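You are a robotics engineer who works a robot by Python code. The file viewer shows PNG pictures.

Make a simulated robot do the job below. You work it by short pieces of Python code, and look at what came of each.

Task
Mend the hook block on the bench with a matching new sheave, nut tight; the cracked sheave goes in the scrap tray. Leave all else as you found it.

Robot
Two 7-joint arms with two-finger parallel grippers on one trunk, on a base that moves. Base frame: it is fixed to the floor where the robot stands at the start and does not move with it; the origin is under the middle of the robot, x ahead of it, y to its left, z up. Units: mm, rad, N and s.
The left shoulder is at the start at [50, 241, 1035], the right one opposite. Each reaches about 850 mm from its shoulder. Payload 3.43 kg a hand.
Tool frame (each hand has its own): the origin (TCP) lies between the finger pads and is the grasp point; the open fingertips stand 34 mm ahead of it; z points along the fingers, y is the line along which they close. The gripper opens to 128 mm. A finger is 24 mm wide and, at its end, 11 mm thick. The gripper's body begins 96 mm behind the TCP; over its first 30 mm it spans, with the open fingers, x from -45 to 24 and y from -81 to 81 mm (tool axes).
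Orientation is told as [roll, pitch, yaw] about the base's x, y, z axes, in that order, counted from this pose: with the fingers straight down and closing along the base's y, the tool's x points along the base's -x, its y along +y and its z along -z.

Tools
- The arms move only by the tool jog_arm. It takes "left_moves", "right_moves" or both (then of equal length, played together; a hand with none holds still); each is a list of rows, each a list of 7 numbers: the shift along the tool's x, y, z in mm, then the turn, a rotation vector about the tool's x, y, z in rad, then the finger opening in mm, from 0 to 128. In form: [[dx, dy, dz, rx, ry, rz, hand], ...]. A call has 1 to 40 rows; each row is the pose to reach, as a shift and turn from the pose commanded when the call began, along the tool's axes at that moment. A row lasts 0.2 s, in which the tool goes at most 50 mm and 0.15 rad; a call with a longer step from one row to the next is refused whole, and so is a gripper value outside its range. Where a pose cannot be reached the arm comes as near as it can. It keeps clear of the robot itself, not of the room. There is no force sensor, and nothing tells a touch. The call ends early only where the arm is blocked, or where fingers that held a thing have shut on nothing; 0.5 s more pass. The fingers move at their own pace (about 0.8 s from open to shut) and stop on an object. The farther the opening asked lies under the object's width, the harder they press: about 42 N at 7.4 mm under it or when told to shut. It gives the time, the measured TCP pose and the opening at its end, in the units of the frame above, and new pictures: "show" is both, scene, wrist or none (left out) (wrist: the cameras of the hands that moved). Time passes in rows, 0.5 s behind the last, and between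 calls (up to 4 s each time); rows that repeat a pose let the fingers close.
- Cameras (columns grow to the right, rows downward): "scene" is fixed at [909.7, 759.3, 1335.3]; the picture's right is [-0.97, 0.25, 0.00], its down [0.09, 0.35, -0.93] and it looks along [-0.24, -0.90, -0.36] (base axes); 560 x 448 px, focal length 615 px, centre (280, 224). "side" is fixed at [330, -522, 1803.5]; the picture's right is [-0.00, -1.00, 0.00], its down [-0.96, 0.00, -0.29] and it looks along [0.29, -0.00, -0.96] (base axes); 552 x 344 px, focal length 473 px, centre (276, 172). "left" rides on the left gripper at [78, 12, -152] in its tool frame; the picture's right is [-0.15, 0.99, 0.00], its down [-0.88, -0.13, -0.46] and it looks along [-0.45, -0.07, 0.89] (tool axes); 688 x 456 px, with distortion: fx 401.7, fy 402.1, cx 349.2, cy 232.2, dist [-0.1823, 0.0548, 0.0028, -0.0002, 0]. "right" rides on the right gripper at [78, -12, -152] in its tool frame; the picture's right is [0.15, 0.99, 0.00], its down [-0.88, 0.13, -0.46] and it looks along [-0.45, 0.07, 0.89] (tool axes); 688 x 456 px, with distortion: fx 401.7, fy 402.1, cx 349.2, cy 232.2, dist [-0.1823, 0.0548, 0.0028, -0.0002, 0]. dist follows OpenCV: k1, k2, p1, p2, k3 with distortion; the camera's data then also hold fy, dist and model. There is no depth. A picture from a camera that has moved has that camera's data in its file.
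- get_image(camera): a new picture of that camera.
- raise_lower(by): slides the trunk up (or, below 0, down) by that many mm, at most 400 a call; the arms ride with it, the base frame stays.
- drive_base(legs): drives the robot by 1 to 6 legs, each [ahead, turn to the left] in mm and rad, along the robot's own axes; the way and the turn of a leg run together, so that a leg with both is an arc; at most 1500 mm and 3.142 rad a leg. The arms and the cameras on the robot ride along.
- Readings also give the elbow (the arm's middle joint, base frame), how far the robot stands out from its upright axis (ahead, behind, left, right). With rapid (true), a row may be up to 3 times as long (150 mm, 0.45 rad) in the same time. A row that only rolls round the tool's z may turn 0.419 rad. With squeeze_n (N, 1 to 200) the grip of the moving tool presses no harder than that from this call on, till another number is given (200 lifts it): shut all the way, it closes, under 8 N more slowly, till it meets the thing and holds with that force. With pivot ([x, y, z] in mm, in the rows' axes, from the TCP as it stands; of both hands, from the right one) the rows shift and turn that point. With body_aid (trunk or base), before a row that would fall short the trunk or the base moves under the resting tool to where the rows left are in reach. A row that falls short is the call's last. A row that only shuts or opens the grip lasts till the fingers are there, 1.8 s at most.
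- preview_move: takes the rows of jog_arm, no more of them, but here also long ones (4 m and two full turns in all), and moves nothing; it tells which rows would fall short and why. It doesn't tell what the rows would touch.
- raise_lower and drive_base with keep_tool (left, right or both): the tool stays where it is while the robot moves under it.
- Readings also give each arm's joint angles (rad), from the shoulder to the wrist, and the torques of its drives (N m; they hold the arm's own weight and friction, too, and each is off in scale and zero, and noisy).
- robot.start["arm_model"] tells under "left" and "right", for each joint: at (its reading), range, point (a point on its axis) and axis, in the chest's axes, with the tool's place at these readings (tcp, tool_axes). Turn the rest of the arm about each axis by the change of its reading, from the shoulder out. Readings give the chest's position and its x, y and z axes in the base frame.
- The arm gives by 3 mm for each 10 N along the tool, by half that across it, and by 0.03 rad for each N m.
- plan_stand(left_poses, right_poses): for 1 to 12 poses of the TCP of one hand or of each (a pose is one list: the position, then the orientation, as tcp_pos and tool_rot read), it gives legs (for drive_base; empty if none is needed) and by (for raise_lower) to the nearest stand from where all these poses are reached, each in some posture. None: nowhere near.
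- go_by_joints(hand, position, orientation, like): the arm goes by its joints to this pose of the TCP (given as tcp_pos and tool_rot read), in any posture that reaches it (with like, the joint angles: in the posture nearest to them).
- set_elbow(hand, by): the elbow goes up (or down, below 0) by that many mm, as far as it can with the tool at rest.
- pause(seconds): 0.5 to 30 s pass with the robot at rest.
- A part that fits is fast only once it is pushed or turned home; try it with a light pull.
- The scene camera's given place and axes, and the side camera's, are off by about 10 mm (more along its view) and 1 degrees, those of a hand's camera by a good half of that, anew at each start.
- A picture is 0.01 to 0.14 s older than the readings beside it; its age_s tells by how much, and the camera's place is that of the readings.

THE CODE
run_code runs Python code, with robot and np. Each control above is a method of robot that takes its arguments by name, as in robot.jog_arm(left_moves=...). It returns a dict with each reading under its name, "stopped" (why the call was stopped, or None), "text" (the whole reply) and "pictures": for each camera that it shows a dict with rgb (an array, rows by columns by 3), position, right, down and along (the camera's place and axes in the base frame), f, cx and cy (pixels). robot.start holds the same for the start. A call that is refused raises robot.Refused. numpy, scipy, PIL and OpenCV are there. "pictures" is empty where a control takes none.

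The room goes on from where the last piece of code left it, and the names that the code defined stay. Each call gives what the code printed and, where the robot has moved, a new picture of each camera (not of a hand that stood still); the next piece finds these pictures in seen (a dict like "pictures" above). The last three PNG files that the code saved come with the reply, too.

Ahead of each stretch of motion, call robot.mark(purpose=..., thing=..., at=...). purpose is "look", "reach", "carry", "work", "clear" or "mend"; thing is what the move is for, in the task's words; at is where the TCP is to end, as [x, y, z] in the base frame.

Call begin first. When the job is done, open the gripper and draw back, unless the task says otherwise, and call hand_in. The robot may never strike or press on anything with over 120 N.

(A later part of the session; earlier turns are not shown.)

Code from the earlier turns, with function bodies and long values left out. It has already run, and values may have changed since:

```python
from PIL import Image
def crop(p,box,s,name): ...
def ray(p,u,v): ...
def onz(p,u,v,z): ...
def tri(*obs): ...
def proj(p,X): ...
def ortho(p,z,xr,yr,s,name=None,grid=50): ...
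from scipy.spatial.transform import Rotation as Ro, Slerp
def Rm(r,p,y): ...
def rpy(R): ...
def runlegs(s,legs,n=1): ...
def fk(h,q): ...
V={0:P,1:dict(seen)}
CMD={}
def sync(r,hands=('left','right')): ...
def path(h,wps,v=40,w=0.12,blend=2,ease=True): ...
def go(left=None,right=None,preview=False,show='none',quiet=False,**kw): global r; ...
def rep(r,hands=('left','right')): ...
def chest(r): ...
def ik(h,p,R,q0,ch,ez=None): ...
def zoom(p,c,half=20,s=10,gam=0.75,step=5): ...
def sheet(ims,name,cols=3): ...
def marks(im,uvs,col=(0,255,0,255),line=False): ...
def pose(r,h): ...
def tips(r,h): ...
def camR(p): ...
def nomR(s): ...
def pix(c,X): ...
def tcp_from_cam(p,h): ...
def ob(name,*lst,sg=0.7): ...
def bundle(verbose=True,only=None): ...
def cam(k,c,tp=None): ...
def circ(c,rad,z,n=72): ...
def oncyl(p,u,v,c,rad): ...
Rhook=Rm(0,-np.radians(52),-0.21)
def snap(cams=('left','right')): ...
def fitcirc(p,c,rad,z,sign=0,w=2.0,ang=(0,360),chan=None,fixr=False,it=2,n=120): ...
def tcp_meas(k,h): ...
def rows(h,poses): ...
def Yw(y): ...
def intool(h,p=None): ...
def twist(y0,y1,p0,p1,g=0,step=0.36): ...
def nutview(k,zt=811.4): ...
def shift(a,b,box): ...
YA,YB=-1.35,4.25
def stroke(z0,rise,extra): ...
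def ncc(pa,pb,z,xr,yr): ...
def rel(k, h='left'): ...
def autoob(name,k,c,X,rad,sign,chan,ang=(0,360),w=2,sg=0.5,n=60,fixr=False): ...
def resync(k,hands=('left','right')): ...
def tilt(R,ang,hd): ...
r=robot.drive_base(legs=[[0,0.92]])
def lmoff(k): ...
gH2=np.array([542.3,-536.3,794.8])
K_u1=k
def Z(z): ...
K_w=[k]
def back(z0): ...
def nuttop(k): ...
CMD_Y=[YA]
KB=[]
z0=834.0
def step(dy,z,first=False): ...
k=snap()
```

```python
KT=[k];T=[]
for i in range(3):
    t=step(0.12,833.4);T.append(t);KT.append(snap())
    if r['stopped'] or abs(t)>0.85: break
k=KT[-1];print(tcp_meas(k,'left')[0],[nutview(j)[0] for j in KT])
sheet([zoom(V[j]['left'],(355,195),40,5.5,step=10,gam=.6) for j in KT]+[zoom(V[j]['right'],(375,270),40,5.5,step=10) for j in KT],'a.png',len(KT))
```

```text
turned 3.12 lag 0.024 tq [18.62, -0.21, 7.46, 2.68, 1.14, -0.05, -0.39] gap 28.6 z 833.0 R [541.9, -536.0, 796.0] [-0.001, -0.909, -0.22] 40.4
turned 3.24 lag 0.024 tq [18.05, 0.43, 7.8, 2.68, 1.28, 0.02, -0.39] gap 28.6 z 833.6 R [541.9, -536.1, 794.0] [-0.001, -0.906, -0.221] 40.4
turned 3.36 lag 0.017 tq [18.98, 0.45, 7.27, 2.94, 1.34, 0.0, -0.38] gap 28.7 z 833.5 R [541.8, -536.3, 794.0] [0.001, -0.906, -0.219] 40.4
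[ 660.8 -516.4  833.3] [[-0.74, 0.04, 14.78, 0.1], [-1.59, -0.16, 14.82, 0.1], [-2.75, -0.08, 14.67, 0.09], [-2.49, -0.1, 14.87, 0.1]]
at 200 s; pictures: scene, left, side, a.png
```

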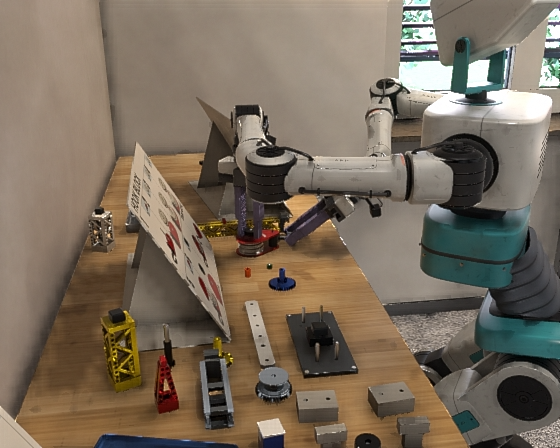

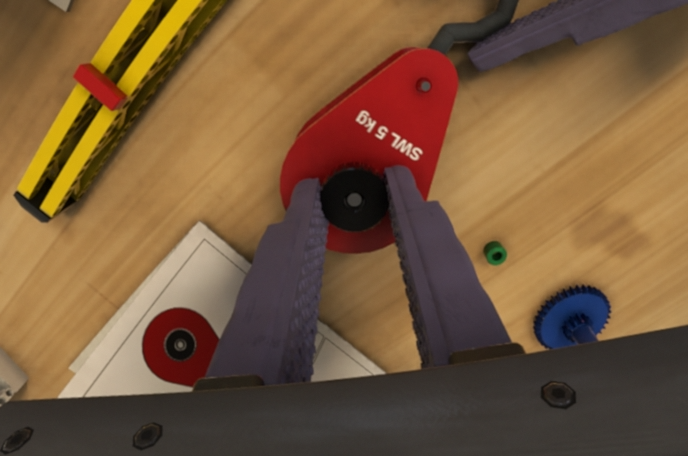

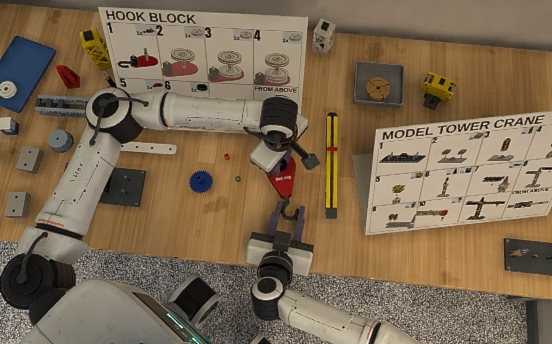

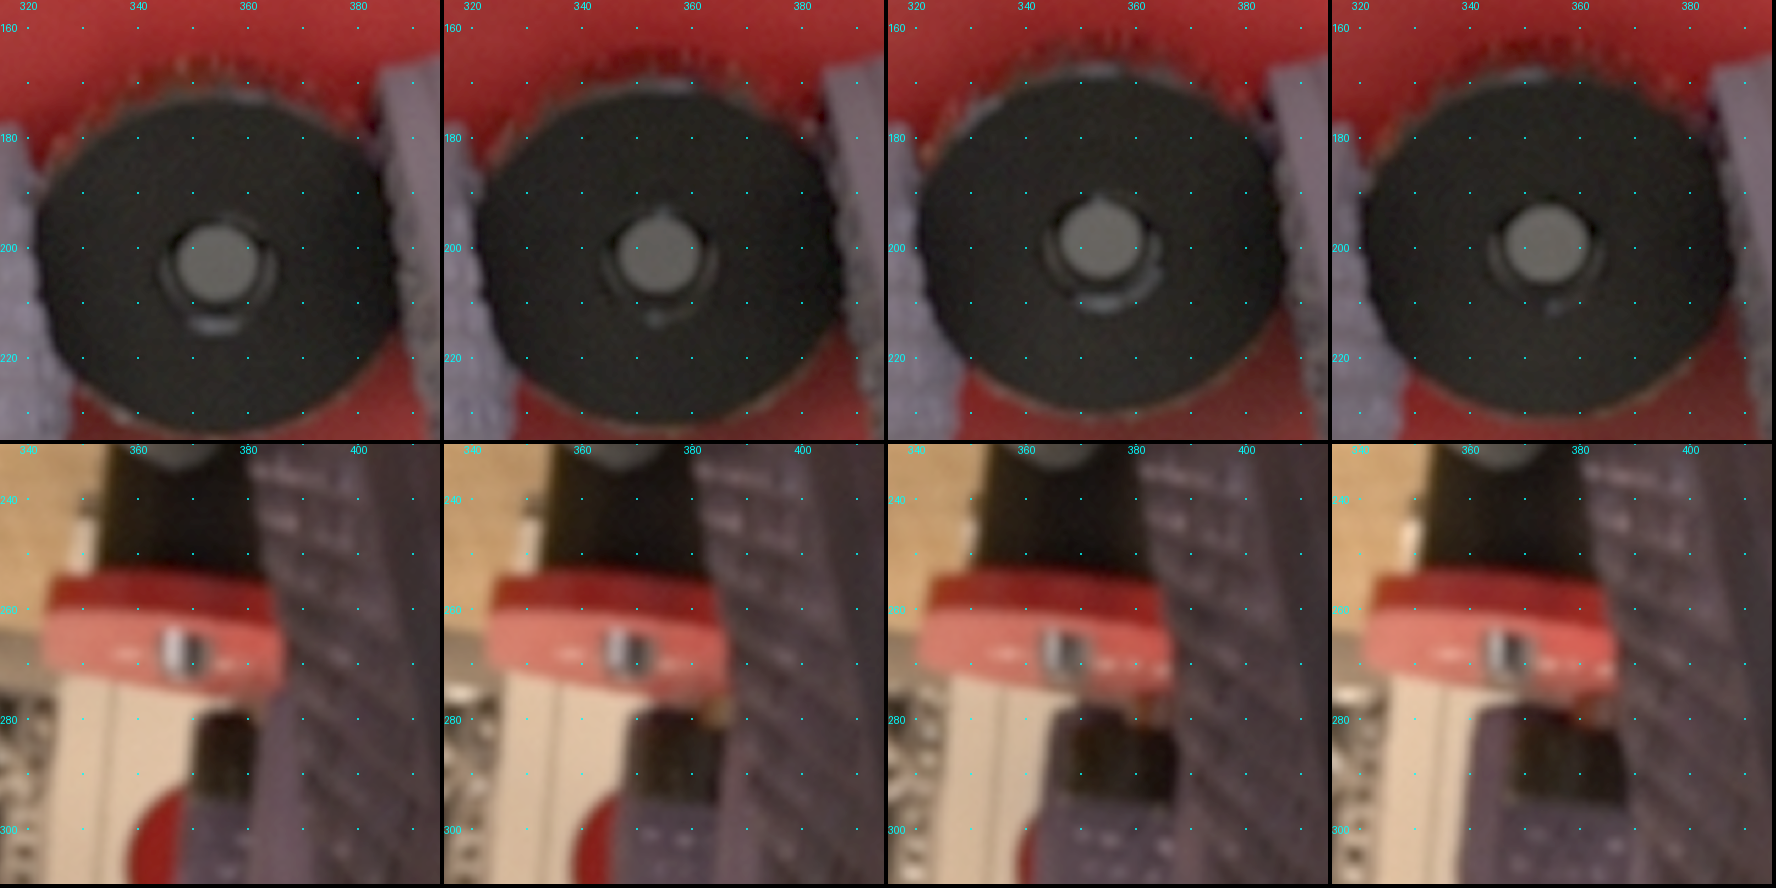

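```python
from scipy.ndimage import map_coordinates,gaussian_filter1d
def unwrap(j,avg=None):
    a,A=tcp_meas(j,'left');l=cam(j,'left',(np.array([0,0,834.5]),Yw(0)));c=nutview(j)[0]
    th=np.radians(np.arange(135,225,0.25));zs=np.arange(799,812,0.15)
    img=(l['rgb'] if avg is None else avg).astype('f4');out=[]
    for z in zs:
        uv=proj(l,np.stack([c[0]+15*np.cos(th),c[1]+15*np.sin(th),z+0*th],1))
        out.append(np.stack([map_coordinates(img[:,:,q],[uv[:,1],uv[:,0]],order=3) for q in range(3)],-1))
    return th,np.clip(np.array(out),0,255),rpy(A)[2]
ims=[]
for j in [12,K_u1]+KT:
    th,o,y=unwrap(j);ims.append(Image.fromarray((255*np.clip(o/140,0,1)**.7).astype('u1')).resize((1080,174)))
    s=o[10:60].mean((0,2));s=(s-gaussian_filter1d(s,25))*np.hanning(len(s))
    ns=np.arange(20,61);F=np.array([(s*np.exp(-1j*n*th)).sum() for n in ns])
    print(j,round(y,3),'n',ns[abs(F).argmax()],round(abs(F).max(),1),[(n,round(abs(F[n-20])),round(np.angle(F[n-20])/n,3)) for n in (30,32,36,40)])
sheet(ims,'a.png',1)
```

```text
12 -2.931 n 25 314.3 [(30, 103, np.float64(0.003)), (32, 30, np.float64(0.026)), (36, 18, np.float64(0.072)), (40, 43, np.float64(0.044))]
49 -2.933 n 24 334.9 [(30, 105, np.float64(-0.003)), (32, 35, np.float64(0.012)), (36, 5, np.float64(0.06)), (40, 52, np.float64(0.04))]
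60 1.263 n 25 228.1 [(30, 140, np.float64(-0.053)), (32, 105, np.float64(-0.047)), (36, 88, np.float64(-0.033)), (40, 105, np.float64(-0.031))]
61 1.153 n 27 107.7 [(30, 82, np.float64(0.098)), (32, 44, np.float64(0.09)), (36, 14, np.float64(-0.001)), (40, 74, np.float64(-0.023))]
62 1.034 n 24 141.3 [(30, 53, np.float64(0.013)), (32, 15, np.float64(0.04)), (36, 17, np.float64(0.086)), (40, 57, np.float64(0.02))]
63 0.908 n 25 154.6 [(30, 73, np.float64(-0.093)), (32, 39, np.float64(-0.077)), (36, 14, np.float64(-0.012)), (40, 61, np.float64(0.014))]
at 200 s; pictures: a.png
```

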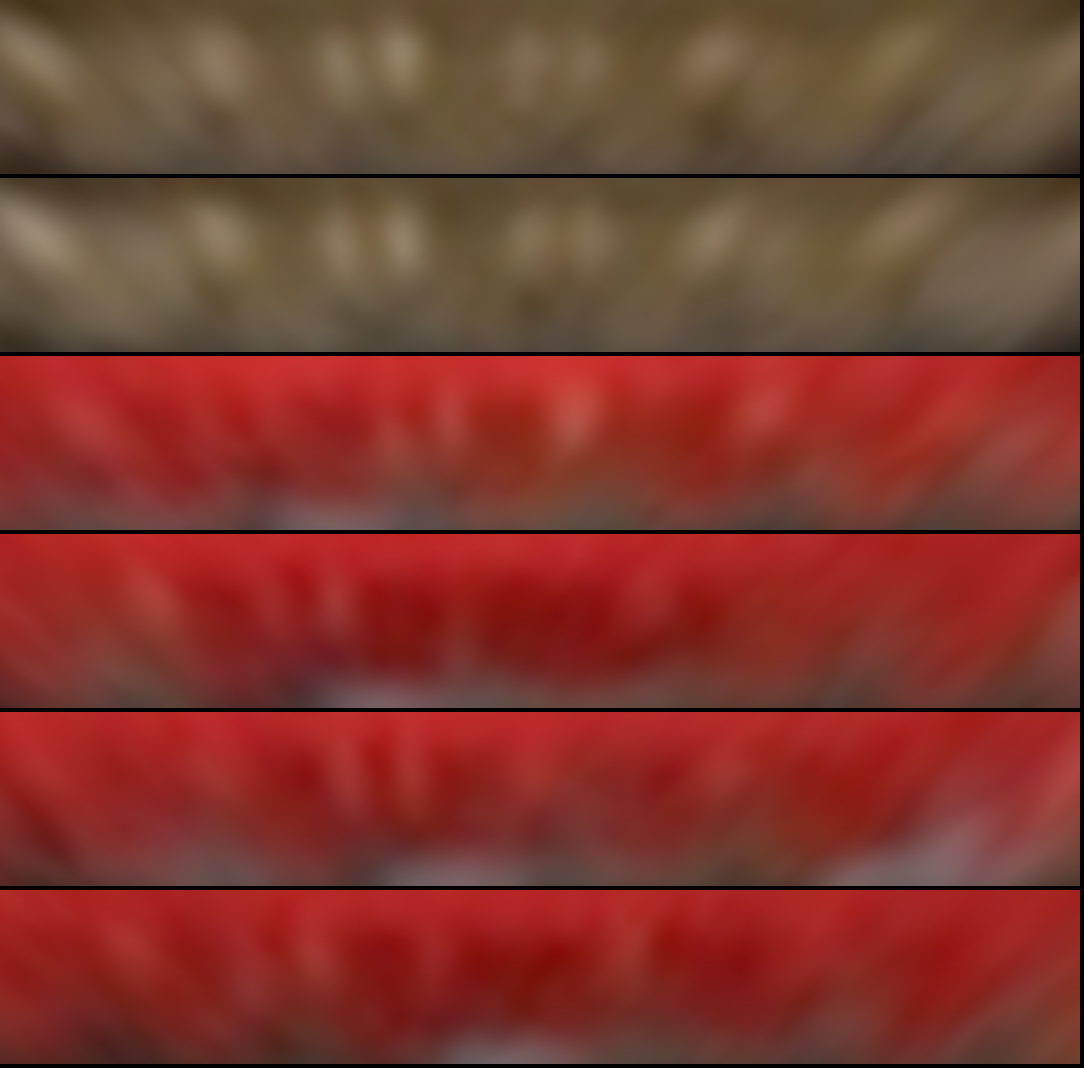

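```python
y=CMD_Y[0]
endL=np.array([640,-455,935.]);endR=gH2+[-40,8,85]
robot.mark(purpose="clear",thing="hook block",at=endL.tolist())
go([[Z(833.6),Yw(y+0.02),50]],quiet=True)
go(right=[[gH2,Rhook,68]],quiet=True)
pl=path('left',[(Z(862),None,60,16),(endL,Yw(y-0.3),80)],v=30)
pr=path('right',[(gH2+[-16,3,26],None,70,16),(endR,Rm(0,-0.75,-0.21),80)],v=25)
go(pl,pr,preview=True);go(pl,pr)
k=snap(('left','right','side','scene'))
sheet([zoom(V[0]['scene'],(268,245),(50,30),9,step=10,gam=.9),zoom(V[k]['scene'],(268,245),(50,30),9,step=10,gam=.9)],'a.png',1)
rr=cam(k,'right');c=proj(rr,[620,-522,785])[0]
im=zoom(rr,c,(70,65),6,step=10);marks(im,proj(rr,circ([659.5,-517],14.8,811.5)),line=True,col=(0,255,0,120))
sheet([zoom(V[2]['right'],(370,175),(70,65),6,step=10),im],'b.png')
A_=V[0]['side']['rgb'];B_=V[k]['side']['rgb']
Image.fromarray(np.vstack([A_,B_])).resize((1104,1376),Image.LANCZOS).save('c.png')
```

```text
7 rows every row is in reach
left t 203.3 pos [640.0, -454.2, 936.3] rot [-0.005, -0.007, 0.588] err [0.  0.8 1.3] [-0. -9. -2.] gap 78.8 
  q [1.824, 0.616, -1.473, 1.662, -1.346, 1.792, -0.759] tq [16.04, 0.42, 7.43, 0.44, 0.3, 0.15, 0.03] elbow [685.7, -165.3, 1102.9] chest [188.0, -271.4, 1034.2]
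right t 203.3 pos [503.7, -527.5, 879.6] rot [0.001, -0.753, -0.21] err [ 1.4  0.8 -0.2] [ 0. -3.  1.] gap 79.4 
  q [1.948, 0.419, -1.819, 2.334, -2.171, 1.197, -1.529] tq [10.61, 0.27, 5.13, -1.77, -0.81, 0.09, 0.03] elbow [204.4, -745.1, 1135.6] chest [188.0, -271.4, 1034.2]
at 203 s; pictures: scene, right, left, side, a.png, b.png, c.png
```

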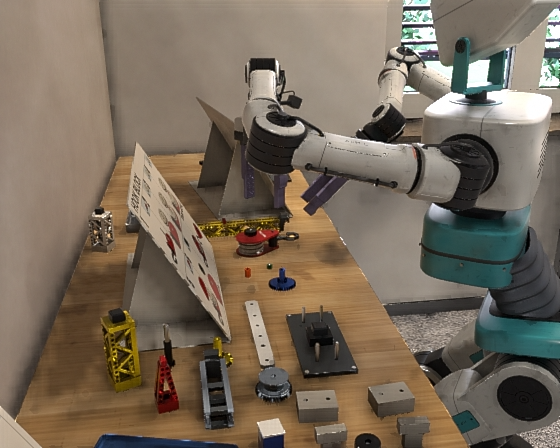

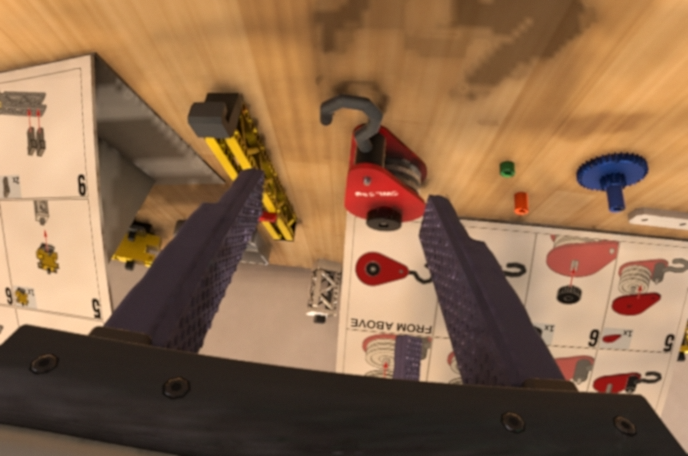

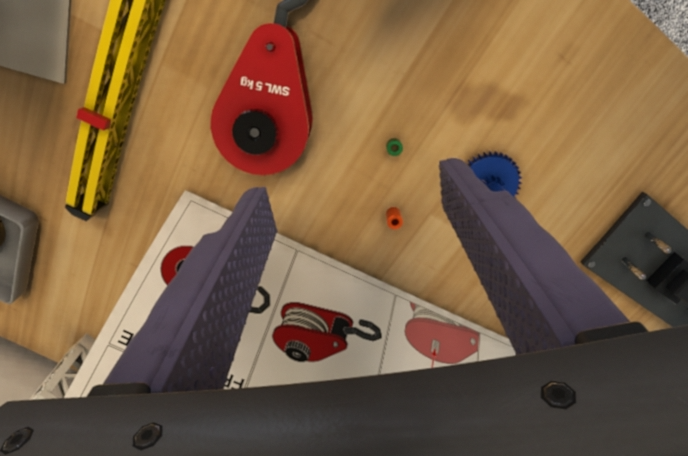

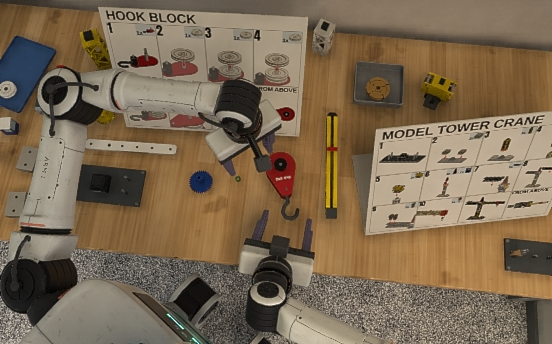

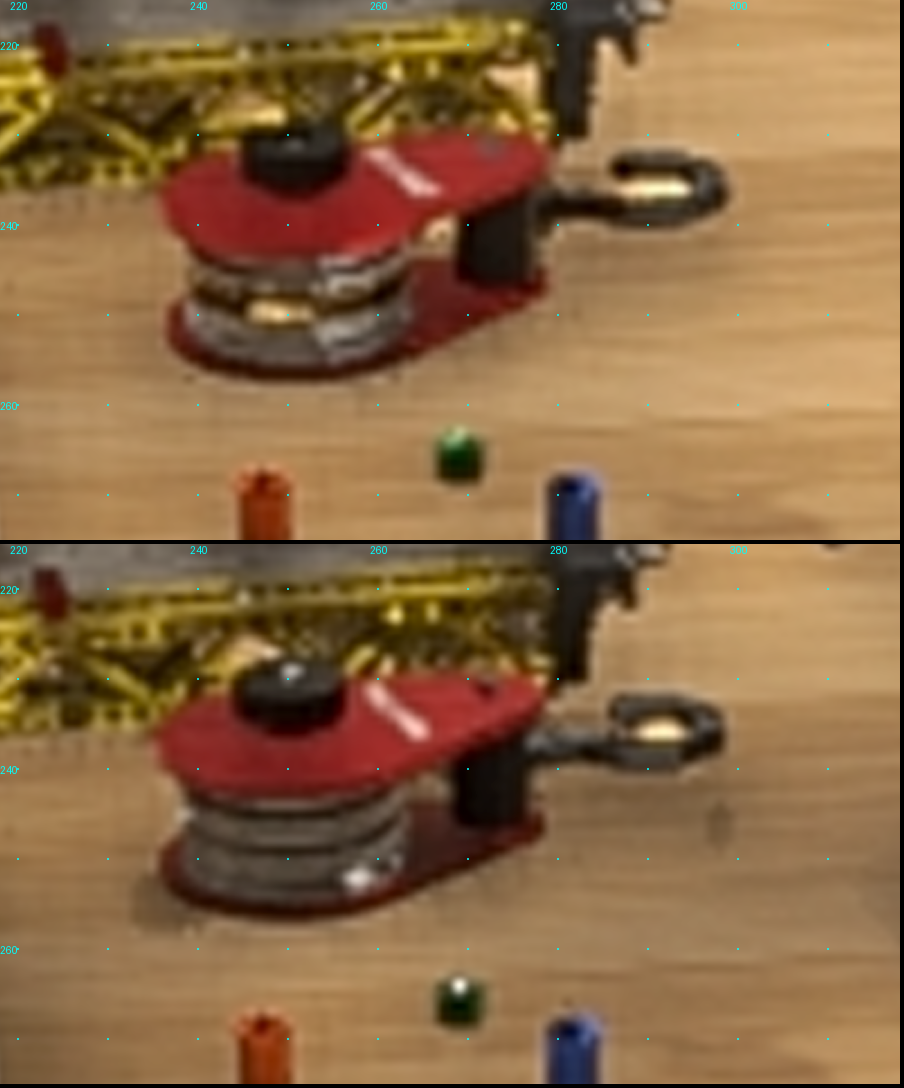

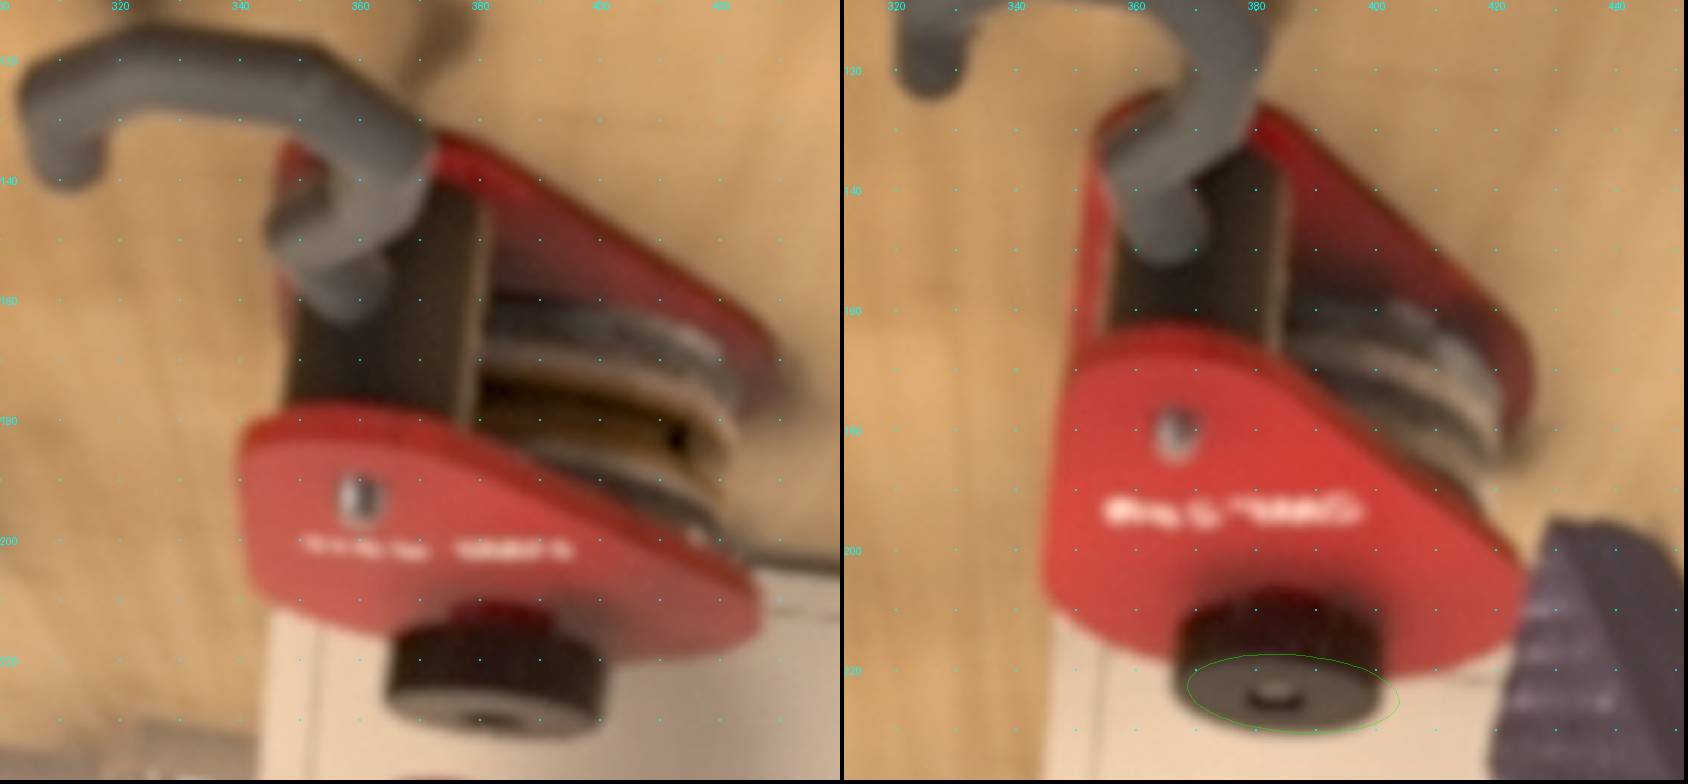

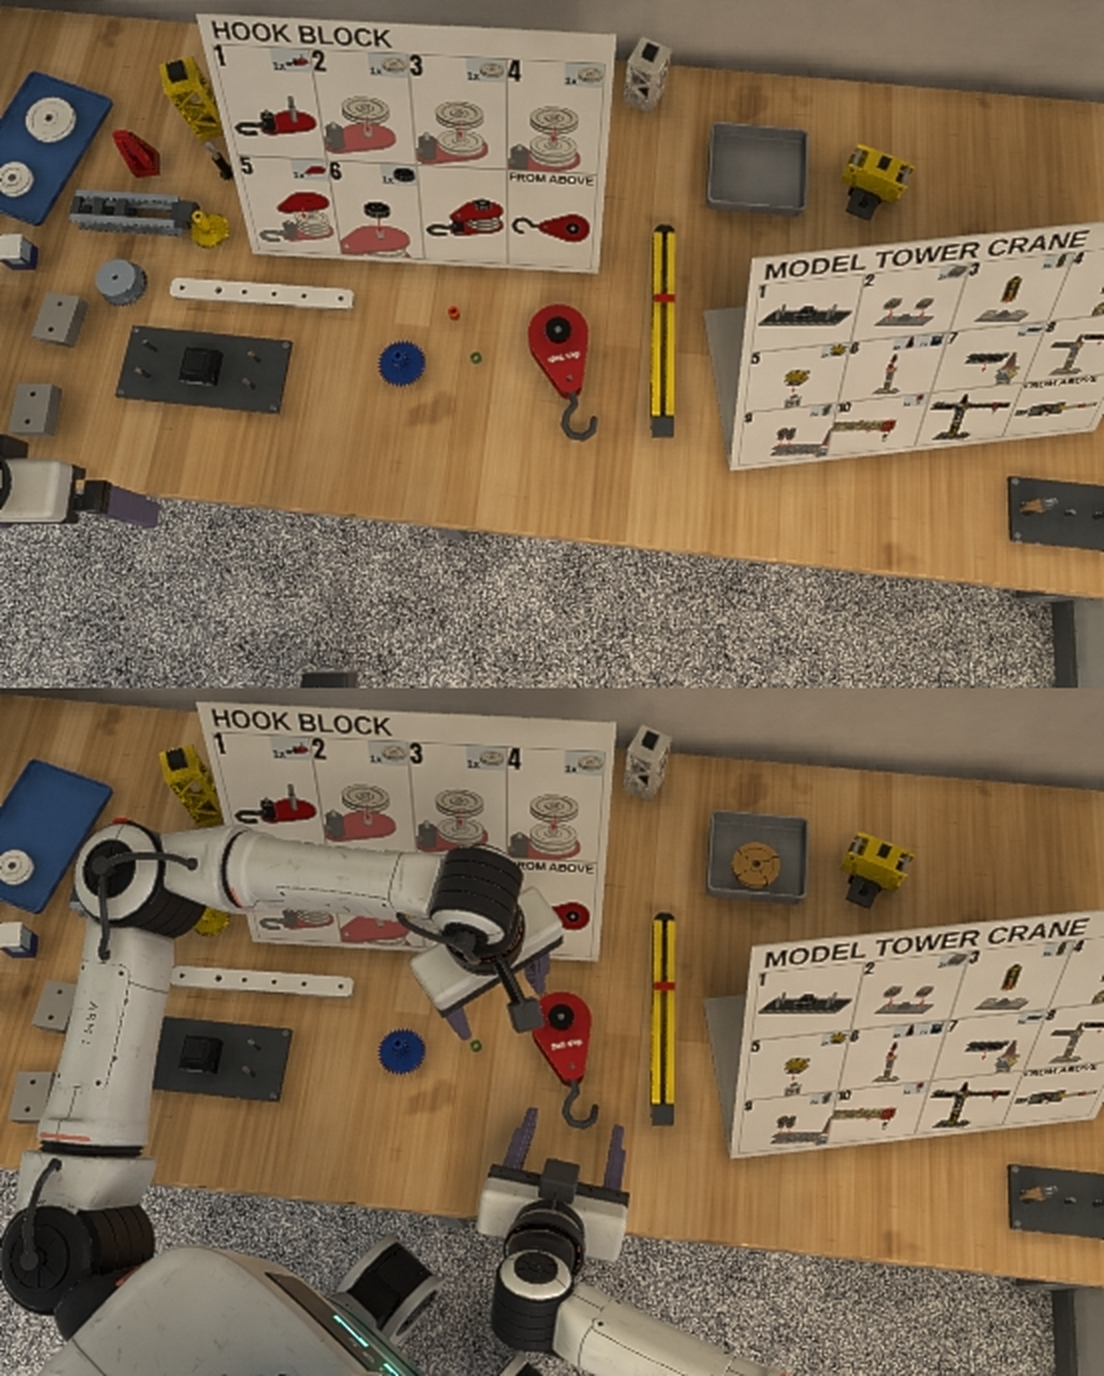

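Request:
hand_in()

```text
Handed in.
```

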